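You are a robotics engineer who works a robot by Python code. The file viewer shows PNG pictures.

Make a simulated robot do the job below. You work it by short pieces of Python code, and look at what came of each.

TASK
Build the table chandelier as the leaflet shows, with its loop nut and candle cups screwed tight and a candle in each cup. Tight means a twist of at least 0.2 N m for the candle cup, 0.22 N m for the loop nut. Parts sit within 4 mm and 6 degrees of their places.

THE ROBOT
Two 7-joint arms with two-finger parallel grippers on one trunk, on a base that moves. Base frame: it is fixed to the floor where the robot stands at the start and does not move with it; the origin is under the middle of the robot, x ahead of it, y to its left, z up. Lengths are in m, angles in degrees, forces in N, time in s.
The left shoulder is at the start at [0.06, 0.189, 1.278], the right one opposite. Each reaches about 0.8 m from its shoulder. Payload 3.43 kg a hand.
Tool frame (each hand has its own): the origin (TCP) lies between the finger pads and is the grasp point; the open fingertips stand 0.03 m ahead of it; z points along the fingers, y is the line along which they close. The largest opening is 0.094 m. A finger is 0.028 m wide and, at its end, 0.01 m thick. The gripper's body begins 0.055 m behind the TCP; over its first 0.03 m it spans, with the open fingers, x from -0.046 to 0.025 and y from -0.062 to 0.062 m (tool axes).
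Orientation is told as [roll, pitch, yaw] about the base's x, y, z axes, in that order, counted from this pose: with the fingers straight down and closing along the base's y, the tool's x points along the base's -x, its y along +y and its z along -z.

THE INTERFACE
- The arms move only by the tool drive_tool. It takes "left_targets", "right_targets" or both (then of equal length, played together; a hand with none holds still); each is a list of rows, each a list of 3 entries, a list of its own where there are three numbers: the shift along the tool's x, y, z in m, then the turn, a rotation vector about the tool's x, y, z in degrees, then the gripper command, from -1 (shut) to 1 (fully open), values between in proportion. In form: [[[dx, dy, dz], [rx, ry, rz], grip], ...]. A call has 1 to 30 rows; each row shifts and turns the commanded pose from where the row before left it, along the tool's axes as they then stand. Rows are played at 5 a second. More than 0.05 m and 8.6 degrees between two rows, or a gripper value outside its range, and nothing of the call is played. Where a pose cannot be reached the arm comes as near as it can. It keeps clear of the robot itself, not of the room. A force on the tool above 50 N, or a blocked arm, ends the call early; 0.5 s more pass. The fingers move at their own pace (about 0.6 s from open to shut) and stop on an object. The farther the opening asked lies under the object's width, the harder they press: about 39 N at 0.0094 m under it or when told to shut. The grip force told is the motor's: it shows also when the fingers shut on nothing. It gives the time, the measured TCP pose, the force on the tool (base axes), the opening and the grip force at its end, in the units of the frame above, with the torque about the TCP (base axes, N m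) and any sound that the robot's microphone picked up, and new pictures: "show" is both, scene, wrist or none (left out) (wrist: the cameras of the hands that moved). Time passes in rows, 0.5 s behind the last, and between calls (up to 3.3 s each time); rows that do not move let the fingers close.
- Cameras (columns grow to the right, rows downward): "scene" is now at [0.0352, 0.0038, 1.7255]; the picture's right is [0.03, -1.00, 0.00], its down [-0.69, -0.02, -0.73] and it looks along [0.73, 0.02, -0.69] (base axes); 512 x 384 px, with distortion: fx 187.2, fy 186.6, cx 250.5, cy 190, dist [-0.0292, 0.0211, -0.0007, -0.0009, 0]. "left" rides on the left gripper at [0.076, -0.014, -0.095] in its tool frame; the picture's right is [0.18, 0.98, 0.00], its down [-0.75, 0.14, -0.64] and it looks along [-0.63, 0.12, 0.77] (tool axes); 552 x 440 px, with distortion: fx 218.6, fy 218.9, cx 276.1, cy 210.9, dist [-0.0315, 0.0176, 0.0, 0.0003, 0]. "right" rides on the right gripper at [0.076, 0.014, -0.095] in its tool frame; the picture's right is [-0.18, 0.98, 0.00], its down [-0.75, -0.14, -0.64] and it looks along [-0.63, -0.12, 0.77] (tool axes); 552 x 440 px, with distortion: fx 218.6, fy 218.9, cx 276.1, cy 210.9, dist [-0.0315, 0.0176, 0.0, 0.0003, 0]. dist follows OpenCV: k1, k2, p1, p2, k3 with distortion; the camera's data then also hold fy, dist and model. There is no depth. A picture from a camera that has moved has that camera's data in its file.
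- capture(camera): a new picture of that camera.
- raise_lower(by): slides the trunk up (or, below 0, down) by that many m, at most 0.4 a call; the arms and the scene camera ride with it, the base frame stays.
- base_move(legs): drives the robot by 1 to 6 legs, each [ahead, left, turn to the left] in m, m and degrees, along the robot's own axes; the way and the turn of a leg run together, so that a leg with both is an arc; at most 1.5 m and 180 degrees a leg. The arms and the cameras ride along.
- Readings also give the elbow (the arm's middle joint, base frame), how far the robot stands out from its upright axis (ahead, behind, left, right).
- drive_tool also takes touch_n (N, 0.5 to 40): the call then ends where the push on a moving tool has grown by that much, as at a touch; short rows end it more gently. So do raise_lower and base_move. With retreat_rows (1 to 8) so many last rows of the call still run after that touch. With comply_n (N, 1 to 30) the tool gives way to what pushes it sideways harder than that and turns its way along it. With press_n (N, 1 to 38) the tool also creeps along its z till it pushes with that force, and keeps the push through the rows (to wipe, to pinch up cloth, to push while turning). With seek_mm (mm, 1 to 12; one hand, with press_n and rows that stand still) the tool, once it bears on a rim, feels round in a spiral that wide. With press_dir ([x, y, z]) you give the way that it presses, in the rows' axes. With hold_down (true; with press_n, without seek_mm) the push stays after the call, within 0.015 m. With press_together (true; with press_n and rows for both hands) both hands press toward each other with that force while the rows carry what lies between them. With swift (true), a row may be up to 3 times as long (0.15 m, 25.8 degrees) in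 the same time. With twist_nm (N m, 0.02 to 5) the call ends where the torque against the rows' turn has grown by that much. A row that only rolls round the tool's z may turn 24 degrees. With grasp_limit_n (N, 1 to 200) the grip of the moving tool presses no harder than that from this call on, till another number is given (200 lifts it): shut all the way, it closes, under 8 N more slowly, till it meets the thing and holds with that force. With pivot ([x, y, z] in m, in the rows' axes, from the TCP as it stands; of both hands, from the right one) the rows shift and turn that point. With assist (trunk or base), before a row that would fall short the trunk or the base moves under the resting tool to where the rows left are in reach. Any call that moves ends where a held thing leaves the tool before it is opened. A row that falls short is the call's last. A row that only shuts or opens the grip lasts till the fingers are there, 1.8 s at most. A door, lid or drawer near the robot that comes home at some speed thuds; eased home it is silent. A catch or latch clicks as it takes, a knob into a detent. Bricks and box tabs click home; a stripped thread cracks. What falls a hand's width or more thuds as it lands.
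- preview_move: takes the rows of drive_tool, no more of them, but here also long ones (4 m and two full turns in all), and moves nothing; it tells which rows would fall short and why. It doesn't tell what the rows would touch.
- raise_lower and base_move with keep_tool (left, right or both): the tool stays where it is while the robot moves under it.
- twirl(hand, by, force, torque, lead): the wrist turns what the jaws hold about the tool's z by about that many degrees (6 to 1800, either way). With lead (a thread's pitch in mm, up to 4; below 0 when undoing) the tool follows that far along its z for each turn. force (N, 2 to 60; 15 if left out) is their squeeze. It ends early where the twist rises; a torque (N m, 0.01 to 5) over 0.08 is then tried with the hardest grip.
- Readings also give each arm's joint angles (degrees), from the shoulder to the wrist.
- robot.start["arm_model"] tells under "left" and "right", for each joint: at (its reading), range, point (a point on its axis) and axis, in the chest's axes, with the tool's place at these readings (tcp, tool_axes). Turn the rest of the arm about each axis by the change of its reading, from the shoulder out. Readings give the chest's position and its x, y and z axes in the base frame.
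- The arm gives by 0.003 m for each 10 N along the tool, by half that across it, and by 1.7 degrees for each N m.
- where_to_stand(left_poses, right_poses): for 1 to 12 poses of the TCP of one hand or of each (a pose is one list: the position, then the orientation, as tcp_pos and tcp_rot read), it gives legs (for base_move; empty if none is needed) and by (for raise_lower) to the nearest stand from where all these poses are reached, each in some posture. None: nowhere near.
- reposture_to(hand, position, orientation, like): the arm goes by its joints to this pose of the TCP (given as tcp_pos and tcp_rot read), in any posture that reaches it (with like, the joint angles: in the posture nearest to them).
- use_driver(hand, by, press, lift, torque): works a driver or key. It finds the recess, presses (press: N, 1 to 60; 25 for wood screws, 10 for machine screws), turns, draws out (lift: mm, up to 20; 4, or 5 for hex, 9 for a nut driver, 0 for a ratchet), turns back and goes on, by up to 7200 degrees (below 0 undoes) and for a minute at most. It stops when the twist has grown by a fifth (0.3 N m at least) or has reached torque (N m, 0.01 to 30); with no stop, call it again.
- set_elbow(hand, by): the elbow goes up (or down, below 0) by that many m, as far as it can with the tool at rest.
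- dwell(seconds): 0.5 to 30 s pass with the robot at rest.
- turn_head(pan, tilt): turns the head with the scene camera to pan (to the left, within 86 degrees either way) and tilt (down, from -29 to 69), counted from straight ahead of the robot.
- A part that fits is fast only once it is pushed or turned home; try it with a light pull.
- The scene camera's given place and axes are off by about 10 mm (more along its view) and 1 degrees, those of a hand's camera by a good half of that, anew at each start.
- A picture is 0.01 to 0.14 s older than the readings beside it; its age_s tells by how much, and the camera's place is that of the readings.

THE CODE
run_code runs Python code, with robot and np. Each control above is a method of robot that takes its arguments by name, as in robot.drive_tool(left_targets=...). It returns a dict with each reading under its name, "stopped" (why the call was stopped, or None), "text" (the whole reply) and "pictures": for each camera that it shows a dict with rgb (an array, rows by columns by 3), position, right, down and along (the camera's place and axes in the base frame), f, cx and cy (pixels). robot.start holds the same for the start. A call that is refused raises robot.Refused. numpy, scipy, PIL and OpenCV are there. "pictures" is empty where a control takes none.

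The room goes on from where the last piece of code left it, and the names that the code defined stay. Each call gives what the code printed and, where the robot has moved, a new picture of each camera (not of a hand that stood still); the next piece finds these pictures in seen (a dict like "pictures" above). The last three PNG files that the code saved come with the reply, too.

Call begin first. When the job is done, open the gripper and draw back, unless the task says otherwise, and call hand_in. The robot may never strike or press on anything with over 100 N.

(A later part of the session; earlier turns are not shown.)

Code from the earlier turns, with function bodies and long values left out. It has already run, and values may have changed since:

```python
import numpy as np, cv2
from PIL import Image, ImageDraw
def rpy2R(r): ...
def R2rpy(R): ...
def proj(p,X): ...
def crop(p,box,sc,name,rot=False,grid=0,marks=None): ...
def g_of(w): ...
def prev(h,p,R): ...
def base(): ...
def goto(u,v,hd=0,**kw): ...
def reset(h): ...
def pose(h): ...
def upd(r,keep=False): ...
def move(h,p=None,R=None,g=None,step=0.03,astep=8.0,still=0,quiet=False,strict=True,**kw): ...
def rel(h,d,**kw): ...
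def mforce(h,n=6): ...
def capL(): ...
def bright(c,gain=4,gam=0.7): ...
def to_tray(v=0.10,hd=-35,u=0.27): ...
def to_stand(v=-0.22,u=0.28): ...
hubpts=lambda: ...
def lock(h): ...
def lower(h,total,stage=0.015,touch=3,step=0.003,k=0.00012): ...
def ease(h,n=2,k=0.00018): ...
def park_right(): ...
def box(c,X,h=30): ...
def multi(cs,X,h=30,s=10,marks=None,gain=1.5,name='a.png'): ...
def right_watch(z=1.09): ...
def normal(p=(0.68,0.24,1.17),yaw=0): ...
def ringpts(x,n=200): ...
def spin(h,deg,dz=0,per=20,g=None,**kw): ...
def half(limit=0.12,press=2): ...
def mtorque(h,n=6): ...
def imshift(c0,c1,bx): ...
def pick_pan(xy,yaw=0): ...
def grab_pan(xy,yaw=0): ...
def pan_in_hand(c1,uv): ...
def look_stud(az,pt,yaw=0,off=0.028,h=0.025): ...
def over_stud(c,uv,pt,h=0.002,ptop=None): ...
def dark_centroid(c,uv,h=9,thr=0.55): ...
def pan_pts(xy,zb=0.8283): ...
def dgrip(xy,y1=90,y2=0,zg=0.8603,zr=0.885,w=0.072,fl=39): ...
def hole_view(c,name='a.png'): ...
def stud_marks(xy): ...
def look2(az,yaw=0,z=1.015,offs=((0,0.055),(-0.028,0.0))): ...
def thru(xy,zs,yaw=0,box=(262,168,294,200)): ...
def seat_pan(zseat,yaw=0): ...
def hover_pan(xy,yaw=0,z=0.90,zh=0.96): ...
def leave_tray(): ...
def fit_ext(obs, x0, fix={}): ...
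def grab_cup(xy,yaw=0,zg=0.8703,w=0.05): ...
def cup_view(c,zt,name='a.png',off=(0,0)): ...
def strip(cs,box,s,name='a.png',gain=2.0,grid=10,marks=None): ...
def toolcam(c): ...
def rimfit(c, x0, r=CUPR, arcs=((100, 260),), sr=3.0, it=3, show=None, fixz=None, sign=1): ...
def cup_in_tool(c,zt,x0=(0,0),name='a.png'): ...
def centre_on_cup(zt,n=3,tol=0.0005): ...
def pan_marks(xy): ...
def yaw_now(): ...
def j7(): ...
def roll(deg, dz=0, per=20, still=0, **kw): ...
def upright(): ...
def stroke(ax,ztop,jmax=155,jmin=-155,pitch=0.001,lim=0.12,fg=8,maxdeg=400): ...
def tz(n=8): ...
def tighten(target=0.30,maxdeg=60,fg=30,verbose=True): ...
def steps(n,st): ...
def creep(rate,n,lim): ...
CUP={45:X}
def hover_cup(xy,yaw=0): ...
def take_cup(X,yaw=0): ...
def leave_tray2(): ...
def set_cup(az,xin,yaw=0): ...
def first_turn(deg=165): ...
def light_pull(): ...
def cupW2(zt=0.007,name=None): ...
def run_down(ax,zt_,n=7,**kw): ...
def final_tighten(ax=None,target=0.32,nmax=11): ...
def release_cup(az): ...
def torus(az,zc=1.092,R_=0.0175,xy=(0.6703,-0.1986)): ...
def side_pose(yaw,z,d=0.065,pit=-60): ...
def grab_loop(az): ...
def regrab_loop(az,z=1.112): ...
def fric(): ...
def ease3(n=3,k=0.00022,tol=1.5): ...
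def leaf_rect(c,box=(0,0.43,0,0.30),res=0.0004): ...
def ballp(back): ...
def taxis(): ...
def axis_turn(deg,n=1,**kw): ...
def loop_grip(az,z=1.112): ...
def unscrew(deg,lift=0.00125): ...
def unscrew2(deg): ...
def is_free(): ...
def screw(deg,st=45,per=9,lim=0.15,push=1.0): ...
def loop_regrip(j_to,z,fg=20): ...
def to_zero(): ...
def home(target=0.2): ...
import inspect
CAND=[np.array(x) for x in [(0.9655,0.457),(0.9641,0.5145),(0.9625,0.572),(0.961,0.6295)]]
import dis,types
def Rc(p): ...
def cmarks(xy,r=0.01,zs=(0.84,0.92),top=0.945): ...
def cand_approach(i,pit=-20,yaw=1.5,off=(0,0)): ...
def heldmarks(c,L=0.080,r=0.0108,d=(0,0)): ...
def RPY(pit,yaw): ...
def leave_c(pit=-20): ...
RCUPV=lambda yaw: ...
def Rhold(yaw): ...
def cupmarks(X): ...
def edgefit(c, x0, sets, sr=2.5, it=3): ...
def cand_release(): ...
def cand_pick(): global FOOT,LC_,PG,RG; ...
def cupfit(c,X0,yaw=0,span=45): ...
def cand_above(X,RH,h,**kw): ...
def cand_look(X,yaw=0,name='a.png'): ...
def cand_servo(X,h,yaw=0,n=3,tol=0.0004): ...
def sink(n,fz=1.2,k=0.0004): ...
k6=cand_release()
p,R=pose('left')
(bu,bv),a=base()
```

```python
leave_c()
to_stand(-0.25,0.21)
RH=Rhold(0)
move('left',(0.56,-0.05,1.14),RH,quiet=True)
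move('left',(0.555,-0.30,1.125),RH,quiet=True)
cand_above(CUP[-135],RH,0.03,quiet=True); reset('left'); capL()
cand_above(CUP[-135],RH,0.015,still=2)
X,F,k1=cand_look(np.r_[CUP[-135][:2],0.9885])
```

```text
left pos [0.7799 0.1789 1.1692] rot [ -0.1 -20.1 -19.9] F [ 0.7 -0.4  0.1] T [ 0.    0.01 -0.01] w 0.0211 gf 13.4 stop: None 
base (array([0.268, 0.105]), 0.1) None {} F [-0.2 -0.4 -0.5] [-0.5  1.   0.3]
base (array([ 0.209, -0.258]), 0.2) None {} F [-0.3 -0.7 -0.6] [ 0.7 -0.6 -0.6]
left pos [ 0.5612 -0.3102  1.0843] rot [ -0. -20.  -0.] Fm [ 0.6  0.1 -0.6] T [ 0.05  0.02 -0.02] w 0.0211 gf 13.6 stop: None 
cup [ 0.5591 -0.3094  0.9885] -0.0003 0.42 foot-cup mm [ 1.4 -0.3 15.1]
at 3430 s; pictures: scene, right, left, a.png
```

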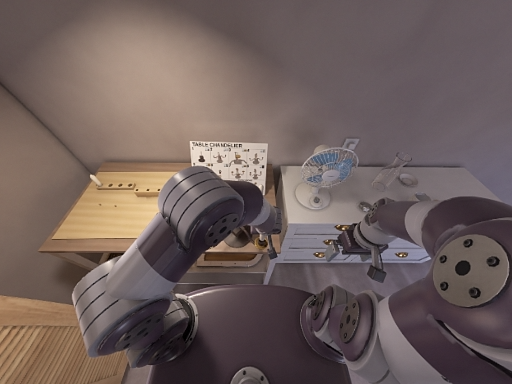

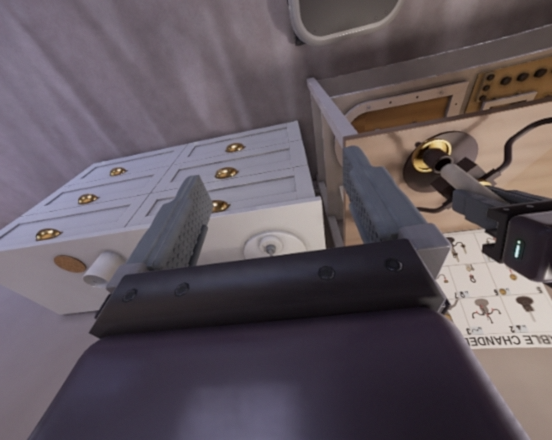

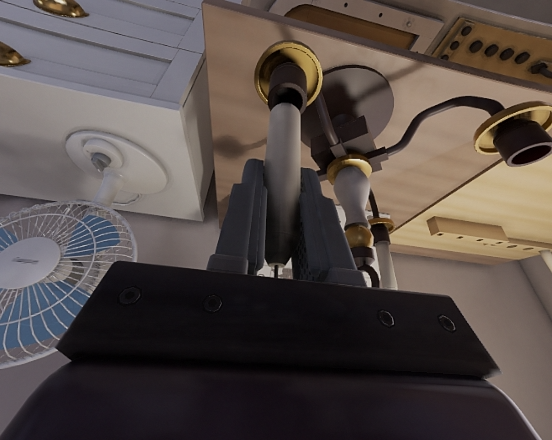

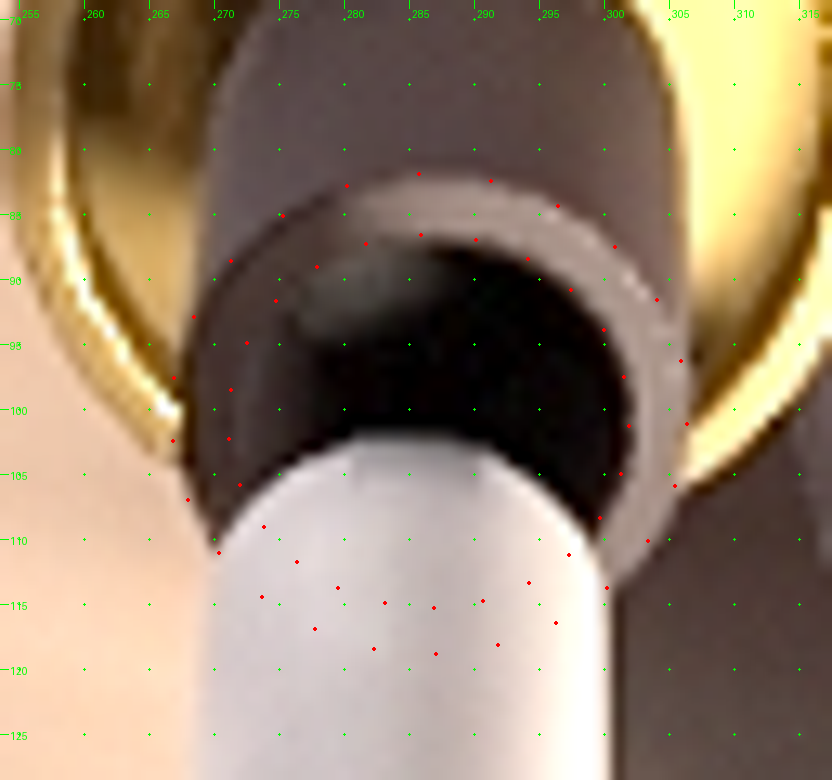

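```python
X,F,k2=cand_servo(X,0.003,n=3,tol=0.0005)
r=rel('left',(0,0,-0.008),step=0.001,still=2,touch_n=2); k3=capL(); p,R=pose('left'); print('foot',(p+R@FOOT).round(4),mforce('left',4))
strip([k2,k3],(255,80,315,150),10)
```

```text
cup [ 0.5594 -0.309   0.9885] -0.0001 0.45 foot-cup mm [ 1.1 -0.6 15.1]
cup [ 0.5585 -0.3094  0.9885] -0.0003 0.24 foot-cup mm [1.8 0.5 3.1]
cup [ 0.5593 -0.3094  0.9885] -0.0002 0.37 foot-cup mm [-0.6  0.6  2.8]
cup [ 0.5599 -0.3088  0.9885] -0.0002 0.26 foot-cup mm [-0.2 -0.2  2.9]
left pos [ 0.5604 -0.3102  1.067 ] rot [  0.1 -20.3  -0.1] F [ 1.5  0.1 -0.2] T [ 0.05 -0.11  0.02] w 0.0211 gf 14.5 stop: stopped in row 8 (left hand): the force on the tool changed by as much as was asked; the commanded pose now lies on the row's line, as far along as the tool got 
foot [ 0.56   -0.309   0.9861] [ 1.3394  1.0008 -0.14  ]
at 3436 s; pictures: scene, left, a.png
```

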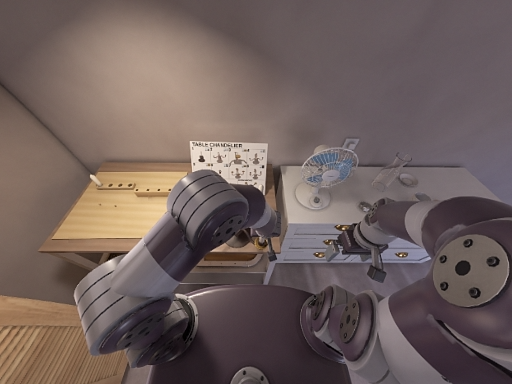

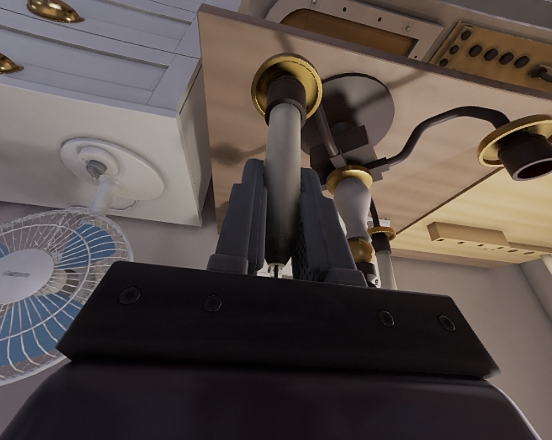

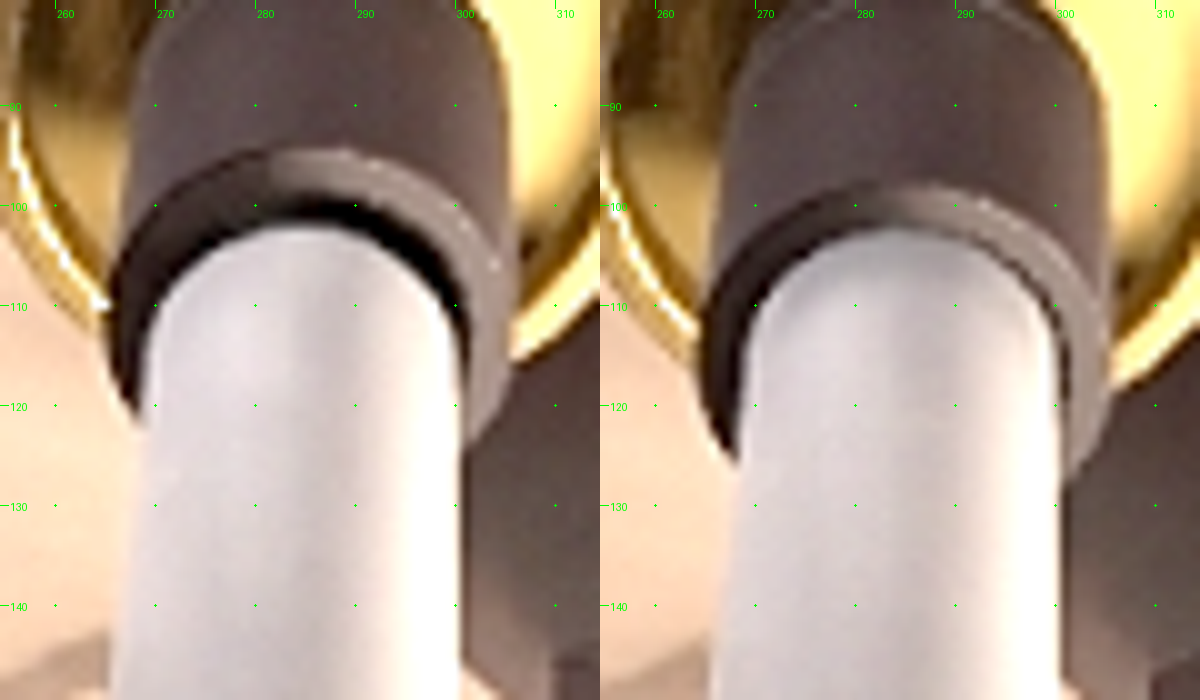

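```python
ok=sink(18); print(ok)
```

```text
[ 0.56   -0.3094  0.9863] [ 1.1  0.3 -0.1]
[ 0.5604 -0.3096  0.9835] [ 0.3 -0.2 -0.2]
[ 0.5606 -0.3093  0.9808] [ 0.1  0.3 -0.6]
[ 0.5603 -0.3093  0.9784] [1.2 0.6 0.3]
[ 0.5605 -0.3089  0.9758] [0.8 0.3 0. ]
[ 0.5608 -0.3089  0.9735] [ 0.2  0.3 -0.4]
[ 0.5606 -0.3087  0.9711] [-0.1  0.3 -0.3]
[ 0.5605 -0.3087  0.9689] [ 0.4  0.1 -0.4]
[ 0.5603 -0.3086  0.9677] [-0.2 -0.1 -0.4]
[ 0.5603 -0.3087  0.9667] [-0.1  0.9 -0.4]
[ 0.5603 -0.3084  0.9657] [-0.6 -0.3  2.2]
True
at 3458 s; pictures: scene, left
```

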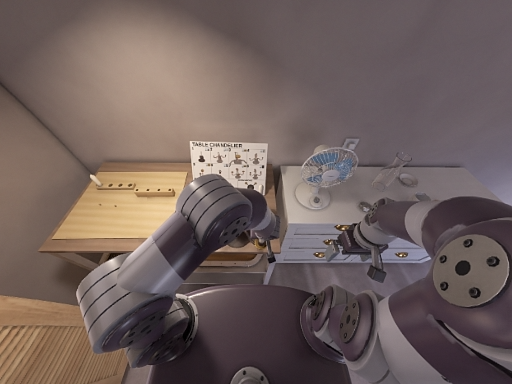

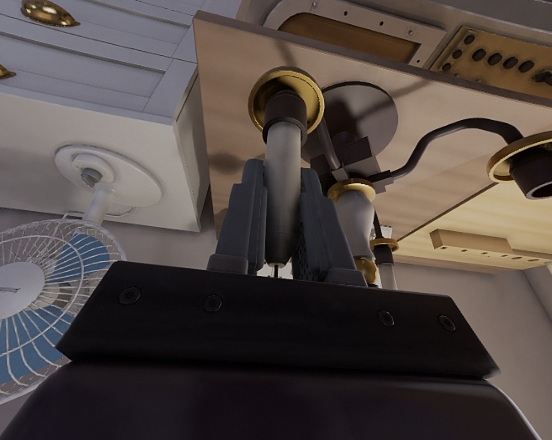

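```python
k6=cand_release()
multi([k6],np.r_[CUP[-135][:2],1.02],h=70,s=6,marks=cmarks((0.5603,-0.3087),0.011,(0.9885,0.966+0.0967),0.966+0.1167),gain=1.3)
p,R=pose('left'); move('left',(p[0],p[1],1.17),R,quiet=True)
move('left',(0.56,-0.10,1.17),RPY(-10,0),quiet=True)
move('left',(0.60,0.05,1.17),(0,0,-10),quiet=True)
to_tray(0.14)
move('left',(0.78,0.35,1.08),(0,0,0),quiet=True)
for pit in (-20,-23,-26):
    for z in (0.9095,0.98):
        print(pit,z,end=' '); prev('left',np.r_[CAND[3]+[0.002,0],z],RPY(pit,30))
```

```text
left pos [ 0.5615 -0.3089  1.0461] rot [  0.2 -19.8   0. ] Fm [0.1 0.  0.5] T [-0.   -0.01 -0.04] w 0.0263 gf 0.1 stop: None 
left pos [ 0.5617 -0.309   1.0459] rot [  0.2 -19.7   0. ] Fm [ 0.1 -0.5 -0.1] T [ 0.   -0.03  0.  ] w 0.0451 gf 0.0 stop: None 
left pos [ 0.5329 -0.309   1.1256] rot [  0.1 -19.7   0. ] F [ 0.   0.4 -0.3] T [-0.01  0.01  0.01] w 0.0451 gf 0.0 stop: None 
base (array([0.273, 0.127]), -0.2) None {} F [-0.5 -0.2 -0.3] [-0.1  0.2  0. ]
base (array([0.277, 0.143]), -35.3) None {} F [ 0.8  0.5 -0.1] [ 0.3 -0.4  0. ]
-20 0.9095 left hand would fall short: row 10 (row 10: the arm is stretched; short by 0.004 m and 0.0 degrees; the last pose is in reach with the trunk moved by -0.05 m; with assist the robot looks for a place from which the rows are in reach)
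-20 0.98 every row is in reach
-23 0.9095 every row is in reach
-23 0.98 every row is in reach
-26 0.9095 every row is in reach
-26 0.98 every row is in reach
at 3475 s; pictures: scene, right, left, a.png
```

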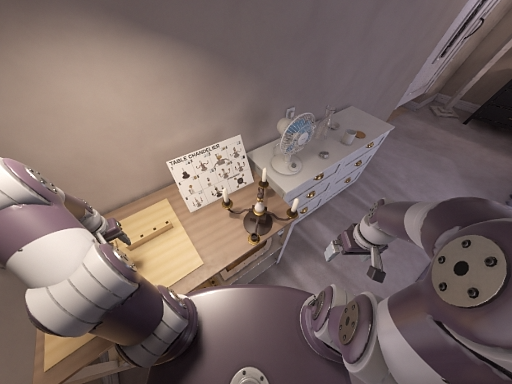

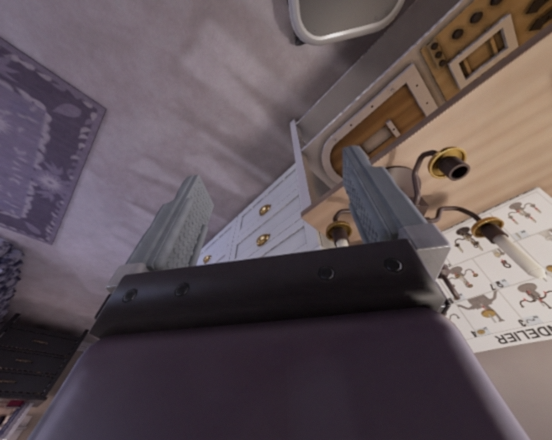

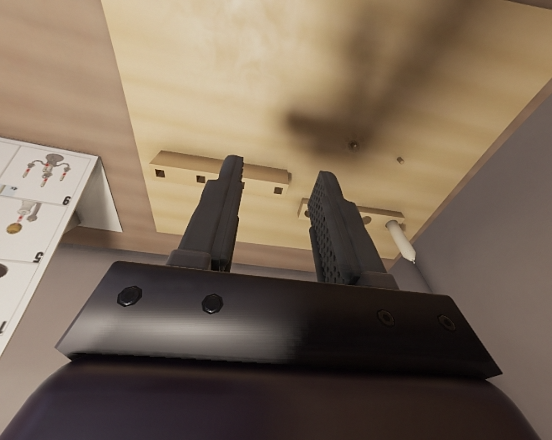

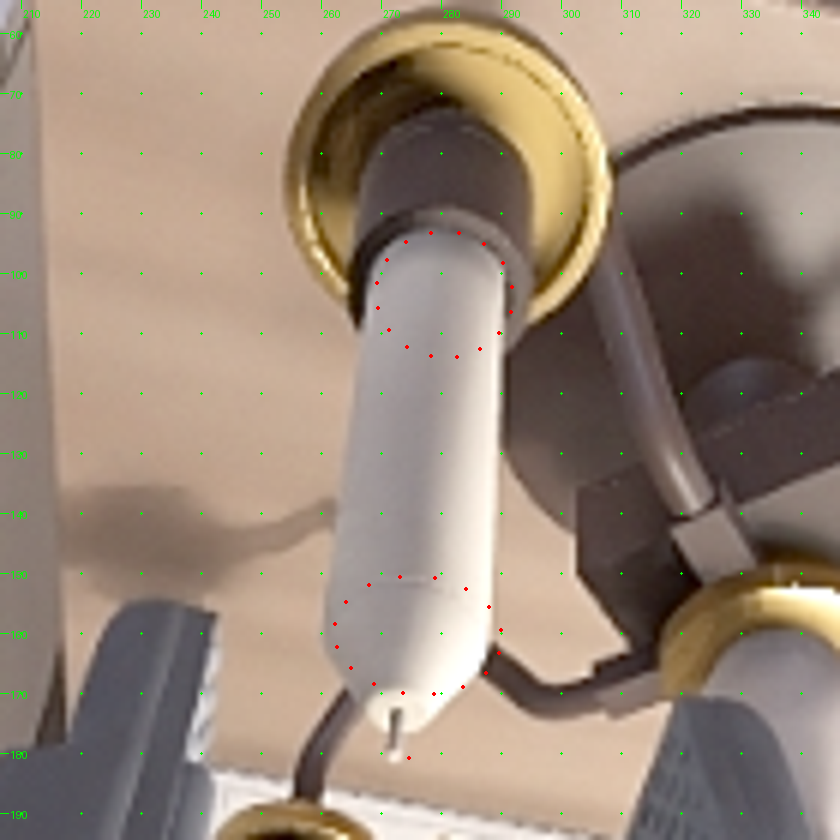

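```python
ZG=0.911
move('left',np.r_[CAND[3]+[-0.045,-0.025],1.01],RPY(-25,30),quiet=True)
k5=cand_approach(3,pit=-25,yaw=30,off=(0.0025,0.0005))
```

```text
left pos [0.9634 0.6296 0.9107] rot [  0.  -25.1  30.1] Fm [0.2 0.  0.3] T [ 0.01  0.01 -0.02] w 0.0368 gf 0.0 stop: None
at 3482 s; pictures: scene, left, a.png
```

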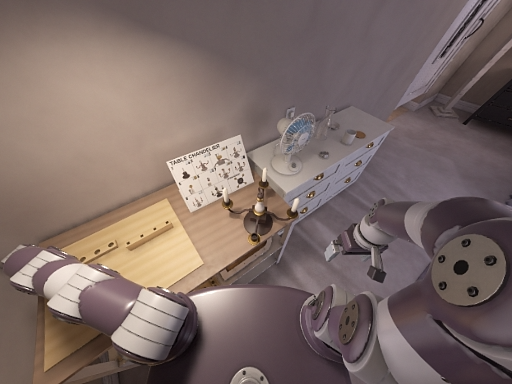

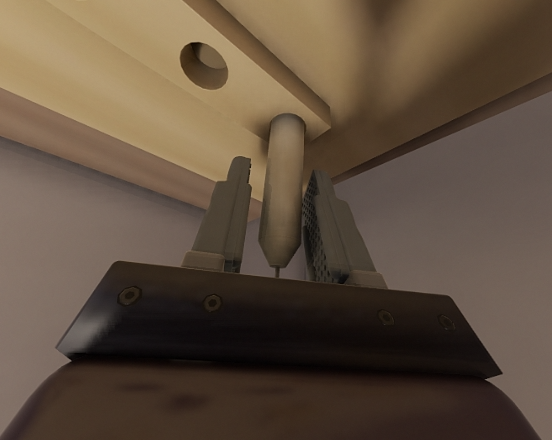

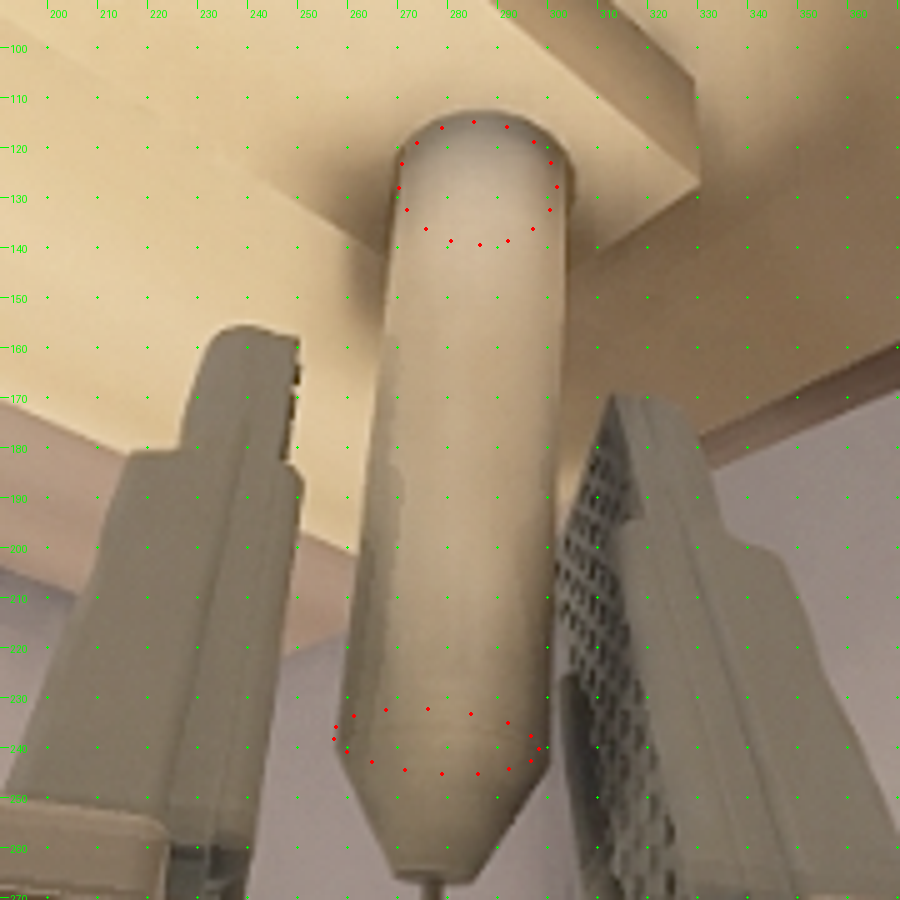

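```python
a=np.radians(30); d=0.0015*np.array([np.cos(a),np.sin(a),0])+0.0006*np.array([-np.sin(a),np.cos(a),0])
rel('left',d,still=3)
k7=cand_pick()
```

```text
left pos [0.9642 0.6302 0.9107] rot [  0.  -25.1  30.2] Fm [ 0.1  0.1 -0.2] T [-0.01  0.01 -0.04] w 0.0368 gf 0.1 stop: None 
left pos [0.9643 0.6302 0.9107] rot [  0.  -25.1  30.2] Fm [-0.2 -0.1 -0. ] T [ 0.01 -0.01  0.  ] w 0.0217 gf 12.9 stop: None 
left pos [0.9642 0.6303 0.9407] rot [  0.  -25.1  30.3] Fm [ 0.3 -0.2 -0.5] T [-0.01  0.01  0.  ] w 0.0215 gf 13.6 stop: None 
L 0.0825 foot off [ 0.0006  0.0006 -0.0825] -0.0003 0.17
left pos [0.964  0.6301 0.9707] rot [  0.  -25.   30.3] F [ 0.3  0.2 -0.1] T [-0.05  0.   -0.01] w 0.0215 gf 13.0 stop: None
at 3488 s; pictures: scene, left, a.png
```

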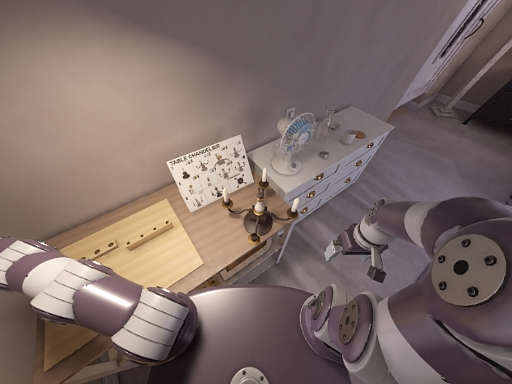

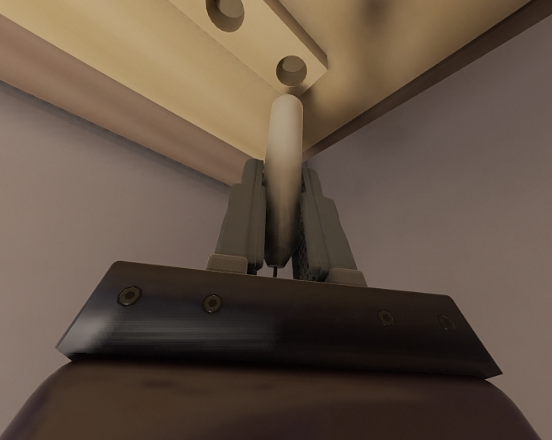

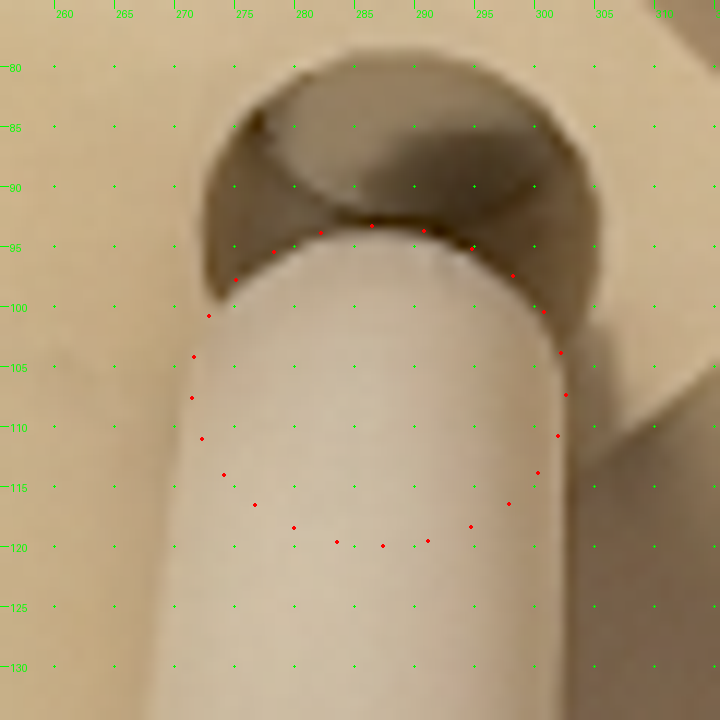

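```python
leave_c(-25)
goto(0.265,0.105,0); goto(0.20,-0.10,0)
RH=Rhold(0); print(R2rpy(RH))
prev('left',np.r_[CUP[135][:2],1.045],RH)
move('left',(0.555,-0.06,1.13),RH,quiet=True)
X0=np.r_[CUP[135][:2]+[0,0.001],0.9883]
cand_above(X0,RH,0.03,quiet=True); reset('left'); capL()
cand_above(X0,RH,0.015,still=2)
X,F,k1=cand_look(X0)
```

```text
left pos [0.779  0.1799 1.1703] rot [ -0.1 -25.  -20. ] F [-0.5  0.1 -0.9] T [ 0.01 -0.03 -0.01] w 0.0215 gf 12.7 stop: None 
base (array([0.27 , 0.104]), -0.5) None {} F [-0.5  0.2  0.2] [-0.5 -0.  -0.4]
base (array([ 0.202, -0.1  ]), -0.2) None {} F [-0.1  0.1 -1.2] [ 0.2 -0.3  0.4]
[  0.0084 -25.0816   0.    ]
every row is in reach
left pos [ 0.5596 -0.0891  1.0858] rot [  0.1 -25.1  -0.1] Fm [ 0.3  0.2 -0.6] T [-0.   -0.04 -0.04] w 0.0215 gf 13.0 stop: None 
cup [ 0.5591 -0.0892  0.9883] -0.0001 0.47 foot-cup mm [ 1.1  0.9 15.2]
at 3504 s; pictures: scene, right, left, a.png
```

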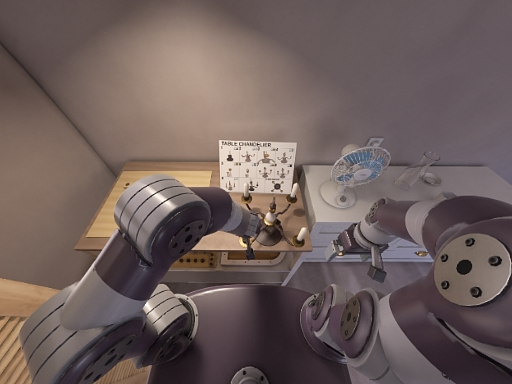

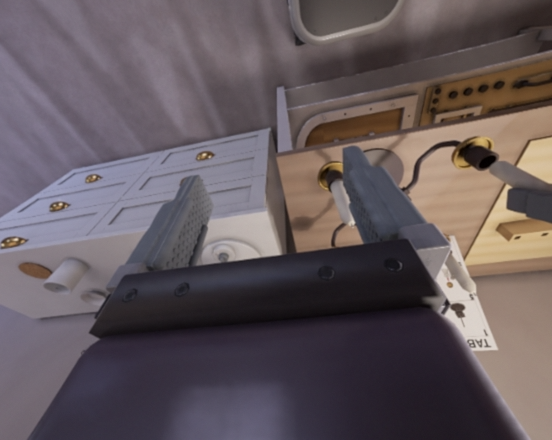

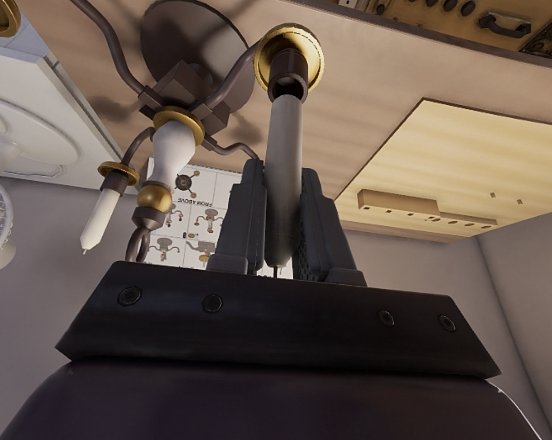

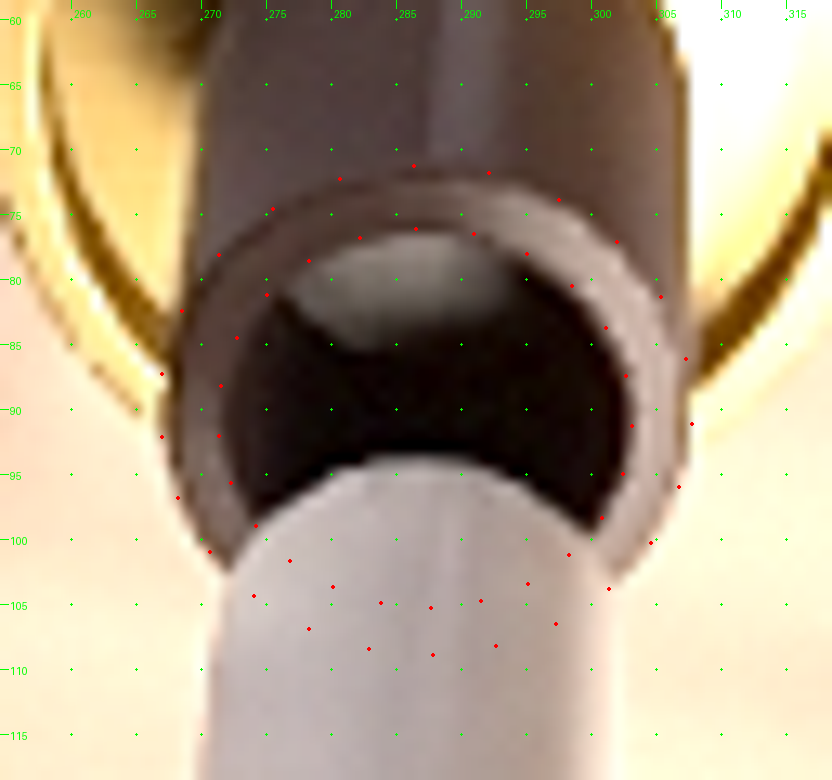

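```python
X,F,k2=cand_servo(X,0.003,n=3,tol=0.0006)
r=rel('left',(0.0004,0,-0.008),step=0.001,still=2,touch_n=2); k3=capL(); p,R=pose('left'); print('foot',(p+R@FOOT).round(4),mforce('left',4))
strip([k2,k3],(255,70,315,140),10)
```

```text
cup [ 0.5591 -0.0892  0.9883] -0.0001 0.5 foot-cup mm [ 1.2  0.9 15.2]
cup [ 0.5601 -0.0884  0.9883] -0.0001 0.51 foot-cup mm [-0.8 -0.5  2.7]
cup [ 0.5605 -0.0878  0.9883] -0.0 0.41 foot-cup mm [-0.1 -0.3  2.9]
left pos [ 0.56   -0.0886  1.0657] rot [  0.2 -25.2  -0.3] Fm [-0.2  0.5  0.1] T [ 0.01 -0.    0.  ] w 0.0215 gf 13.1 stop: None 
foot [ 0.5611 -0.0878  0.9832] [ 0.0643 -0.0295 -0.36  ]
at 3510 s; pictures: scene, left, a.png
```

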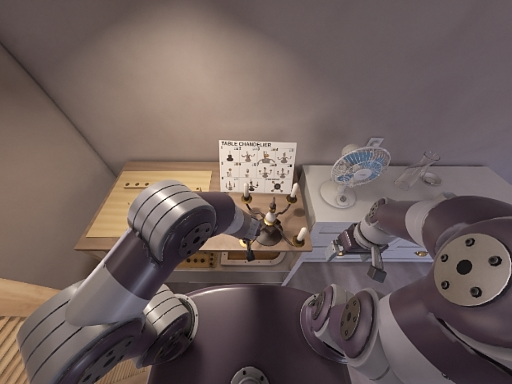

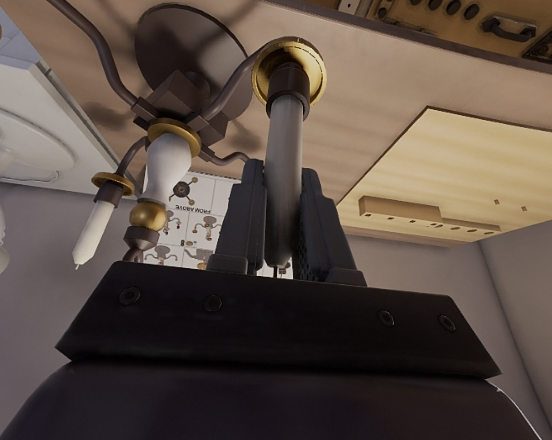

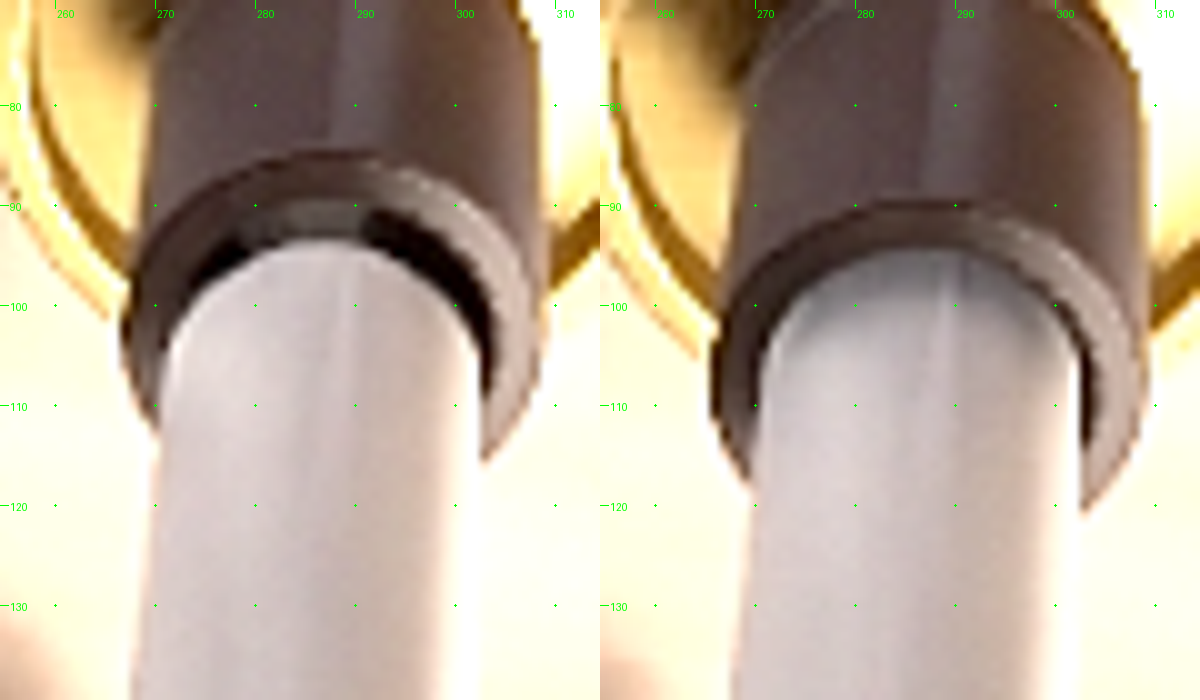

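```python
ok=sink(18); print(ok)
```

```text
[ 0.5611 -0.0878  0.9832] [ 0.1  0.1 -0.2]
[ 0.5612 -0.0877  0.9811] [ 1.3 -0.7 -0.4]
[ 0.5615 -0.088   0.9784] [ 0.9 -0.8 -0.7]
[ 0.5616 -0.0882  0.9757] [ 0.5 -0.3 -0.5]
[ 0.5615 -0.0883  0.9732] [ 0.  -0.1 -0.2]
[ 0.5614 -0.0881  0.9705] [-0.  -0.1 -0.4]
[ 0.5615 -0.0878  0.9678] [-0.3  0.3 -0.3]
[ 0.5612 -0.0879  0.9667] [ 0.1  0.2 -0.3]
[ 0.5613 -0.0879  0.9657] [ 0.  -0.  -0.3]
[ 0.5615 -0.0882  0.9647] [ 0.6 -0.5 -0.2]
left pos [ 0.5606 -0.087   1.0471] rot [  0.2 -24.7  -0.2] Fm [-0.2  0.6  2.3] T [-0.05  0.01 -0.03] w 0.0214 gf 12.7 stop: stopped in row 4 (left hand): the force on the tool changed by as much as was asked; the commanded pose now lies on the row's line, as far along as the tool got 
  stop stopped in row 4 (left hand): the force  {}
[ 0.5609 -0.0865  0.9646] [-0.4 -0.3  2.1]
True
at 3532 s; pictures: scene, left
```

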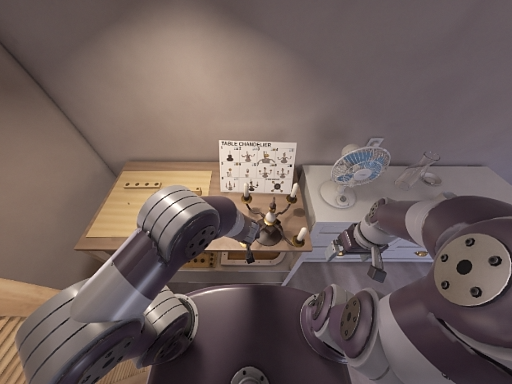

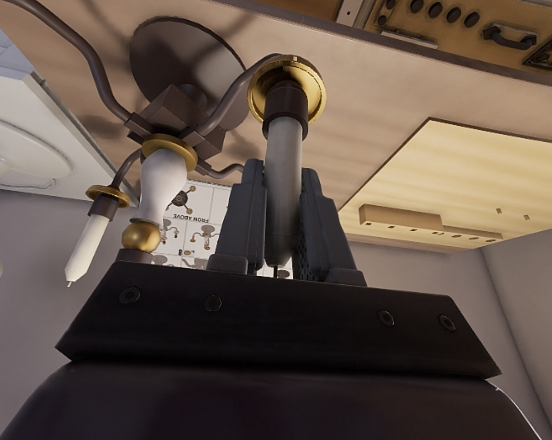

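```python
k6=cand_release()
multi([k6],np.r_[CUP[135][:2],1.02],h=70,s=6,marks=cmarks((0.561,-0.0878),0.011,(0.9885,0.965+0.0967),0.965+0.1167),gain=1.3)
p,R=pose('left'); move('left',(p[0],p[1],1.19),R,quiet=True)
kk=capL(); Image.fromarray(kk['rgb']).resize((1104,880),Image.LANCZOS).save('b.png')
```

```text
left pos [ 0.5608 -0.087   1.047 ] rot [  0.2 -24.7  -0.2] Fm [-0.3  0.2  1. ] T [-0.01 -0.02 -0.01] w 0.0262 gf 0.0 stop: None 
left pos [ 0.5608 -0.0871  1.047 ] rot [  0.2 -24.7  -0.2] Fm [-0.2  0.1 -0.1] T [-0.02 -0.02 -0.05] w 0.0454 gf 0.1 stop: None 
left pos [ 0.5251 -0.0879  1.1238] rot [  0.3 -24.7  -0.2] F [ 0.7 -0.2  0.8] T [0.   0.01 0.03] w 0.0454 gf 0.1 stop: None
at 3538 s; pictures: scene, left, a.png, b.png
```

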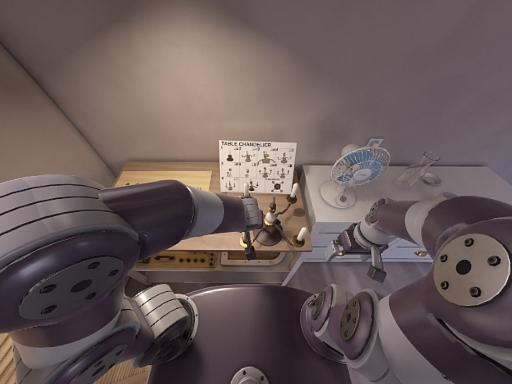

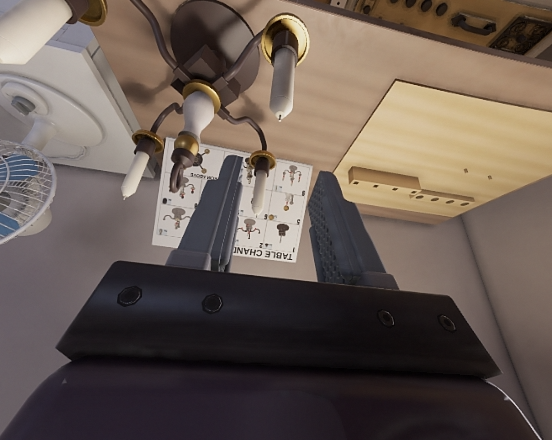

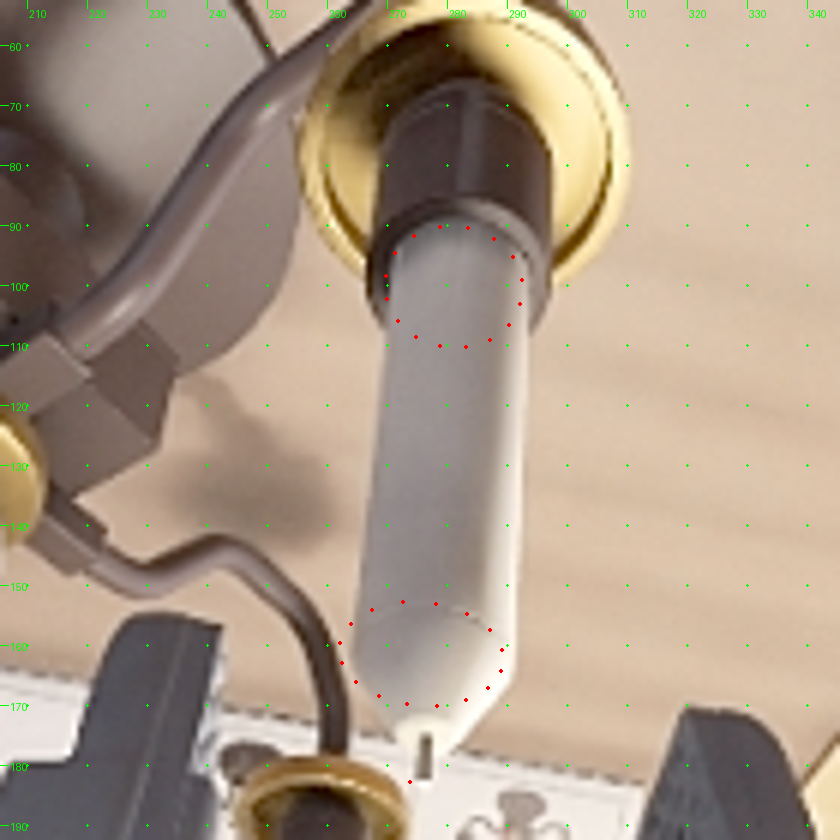

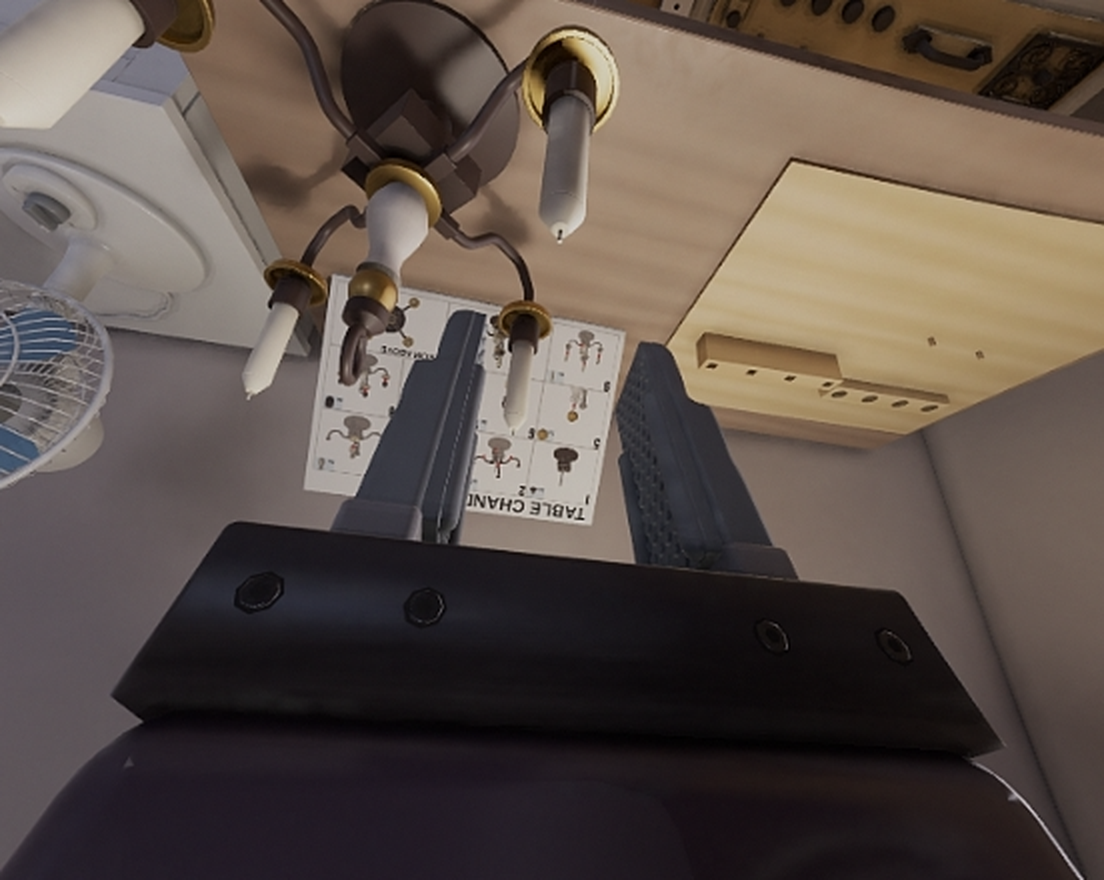

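```python
move('left',(0.56,-0.088,1.19),RPY(-5,0),quiet=True)
goto(0.272,-0.217,0)
R0=rpy2R((-0.6,0.1,-8.6))
move('left',(0.6724,-0.1992,1.18),R0,g=g_of(0.04),quiet=True); reset('left'); capL()
move('left',(0.6724,-0.1992,1.17),R0,still=2); ka=capL()
def loopmarks(az,zc=1.0965,r=0.0175):
    t=np.radians(np.arange(0,360,15.)); d=np.array([np.cos(np.radians(az)),np.sin(np.radians(az))])
    return np.c_[0.6711+r*np.cos(t)*d[0],-0.1992+r*np.cos(t)*d[1],zc+r*np.sin(t)]
crop(bright(ka,2.0,0.8),(235,80,325,185),9,'a.png',grid=10,marks=proj(ka,loopmarks(-8.2)))
```

```text
base (array([ 0.27 , -0.218]), 0.2) None {} F [-0.3  0.3  0. ] [ 0.3 -0.1 -1.2]
left pos [ 0.6732 -0.1994  1.1698] rot [-0.   0.  -1.6] Fm [-0.1 -0.2 -0.2] T [ 0.01  0.02 -0.03] w 0.0406 gf 0.1 stop: None
at 3544 s; pictures: scene, right, left, a.png
```

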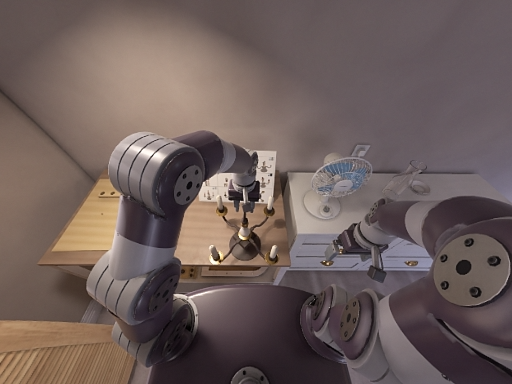

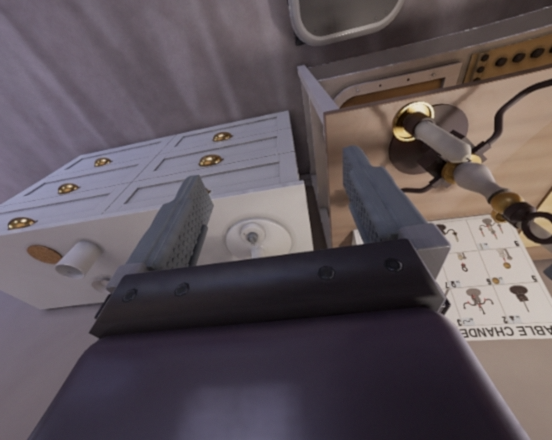

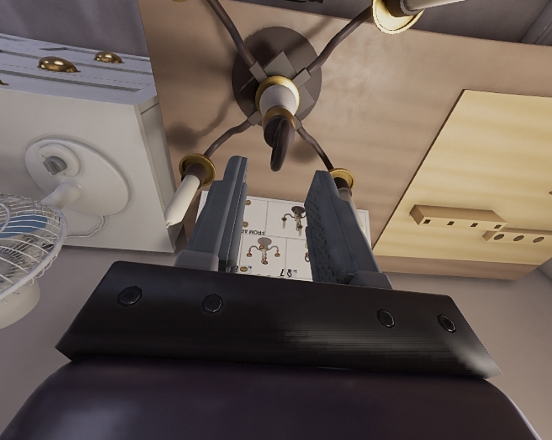

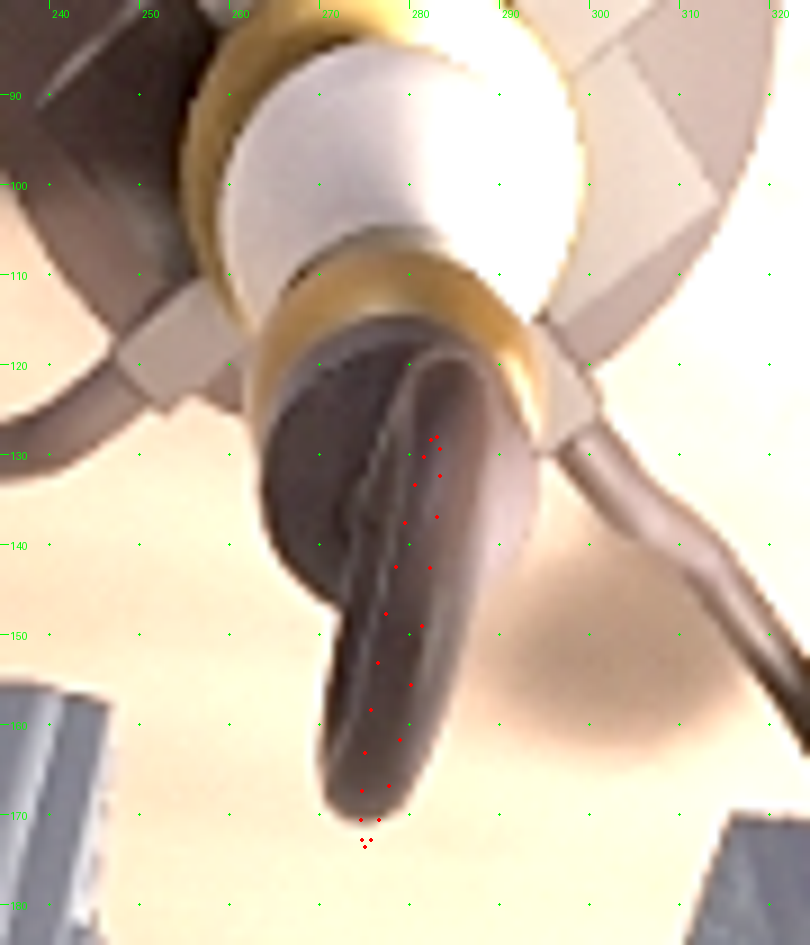

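```python
def names(co):
    s=set(co.co_names)
    for k in co.co_consts:
        if isinstance(k,types.CodeType): s|=names(k)
    return s
users=[n for n,f in list(globals().items()) if isinstance(f,types.FunctionType) and f.__globals__ is globals() and 'R0' in names(f.__code__)]
print(users)
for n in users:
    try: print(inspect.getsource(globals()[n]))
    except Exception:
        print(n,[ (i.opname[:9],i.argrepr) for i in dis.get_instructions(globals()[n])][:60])
r=robot.dwell(seconds=0.5); print(r['left_tcp_pos'],r['left_tcp_rot'])
```

```text
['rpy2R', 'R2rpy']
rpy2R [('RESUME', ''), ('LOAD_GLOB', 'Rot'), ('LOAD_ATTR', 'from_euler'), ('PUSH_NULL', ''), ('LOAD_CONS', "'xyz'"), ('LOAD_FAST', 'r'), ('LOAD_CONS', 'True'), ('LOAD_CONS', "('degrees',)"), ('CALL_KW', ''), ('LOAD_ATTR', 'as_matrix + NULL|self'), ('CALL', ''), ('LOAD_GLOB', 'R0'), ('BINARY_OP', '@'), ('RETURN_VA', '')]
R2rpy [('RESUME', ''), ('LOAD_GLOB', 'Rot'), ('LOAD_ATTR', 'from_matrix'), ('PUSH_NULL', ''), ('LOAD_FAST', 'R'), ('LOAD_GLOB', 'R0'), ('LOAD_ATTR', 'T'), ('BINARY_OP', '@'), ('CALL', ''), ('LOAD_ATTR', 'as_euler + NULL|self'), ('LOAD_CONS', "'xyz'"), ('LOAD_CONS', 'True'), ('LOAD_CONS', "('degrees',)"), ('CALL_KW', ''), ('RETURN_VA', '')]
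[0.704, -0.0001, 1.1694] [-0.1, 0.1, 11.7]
at 3544 s; pictures: scene
```

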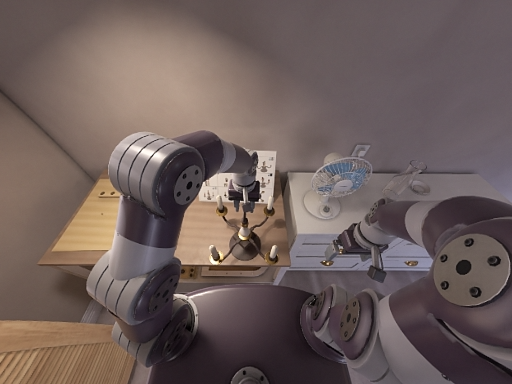

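```python
R0=np.diag([-1.,1.,-1.])
from_r=upd(robot.dwell(seconds=0.5)); reset('left'); capL()
print(pose('left')[0].round(4),R2rpy(pose('left')[1]).round(1))
move('left',(0.6724,-0.1992,1.17),rpy2R((0,0,-8.4)),still=3); reset('left'); ka=capL()
print(R2rpy(pose('left')[1]).round(1))
crop(bright(ka,2.0,0.8),(235,80,325,185),9,'a.png',grid=10,marks=proj(ka,loopmarks(-8.2,zc=1.092,r=0.0195)))
```

```text
[ 0.6739 -0.2005  1.1682] [-0.1  0.2 -4.7]
left pos [ 0.6729 -0.1996  1.1699] rot [-0.  -0.1 -8.3] Fm [-0.1 -0.  -0.1] T [-0.01 -0.02  0.02] w 0.0406 gf 0.0 stop: None 
[ 0.  -0.3 -8. ]
at 3546 s; pictures: scene, left, a.png
```

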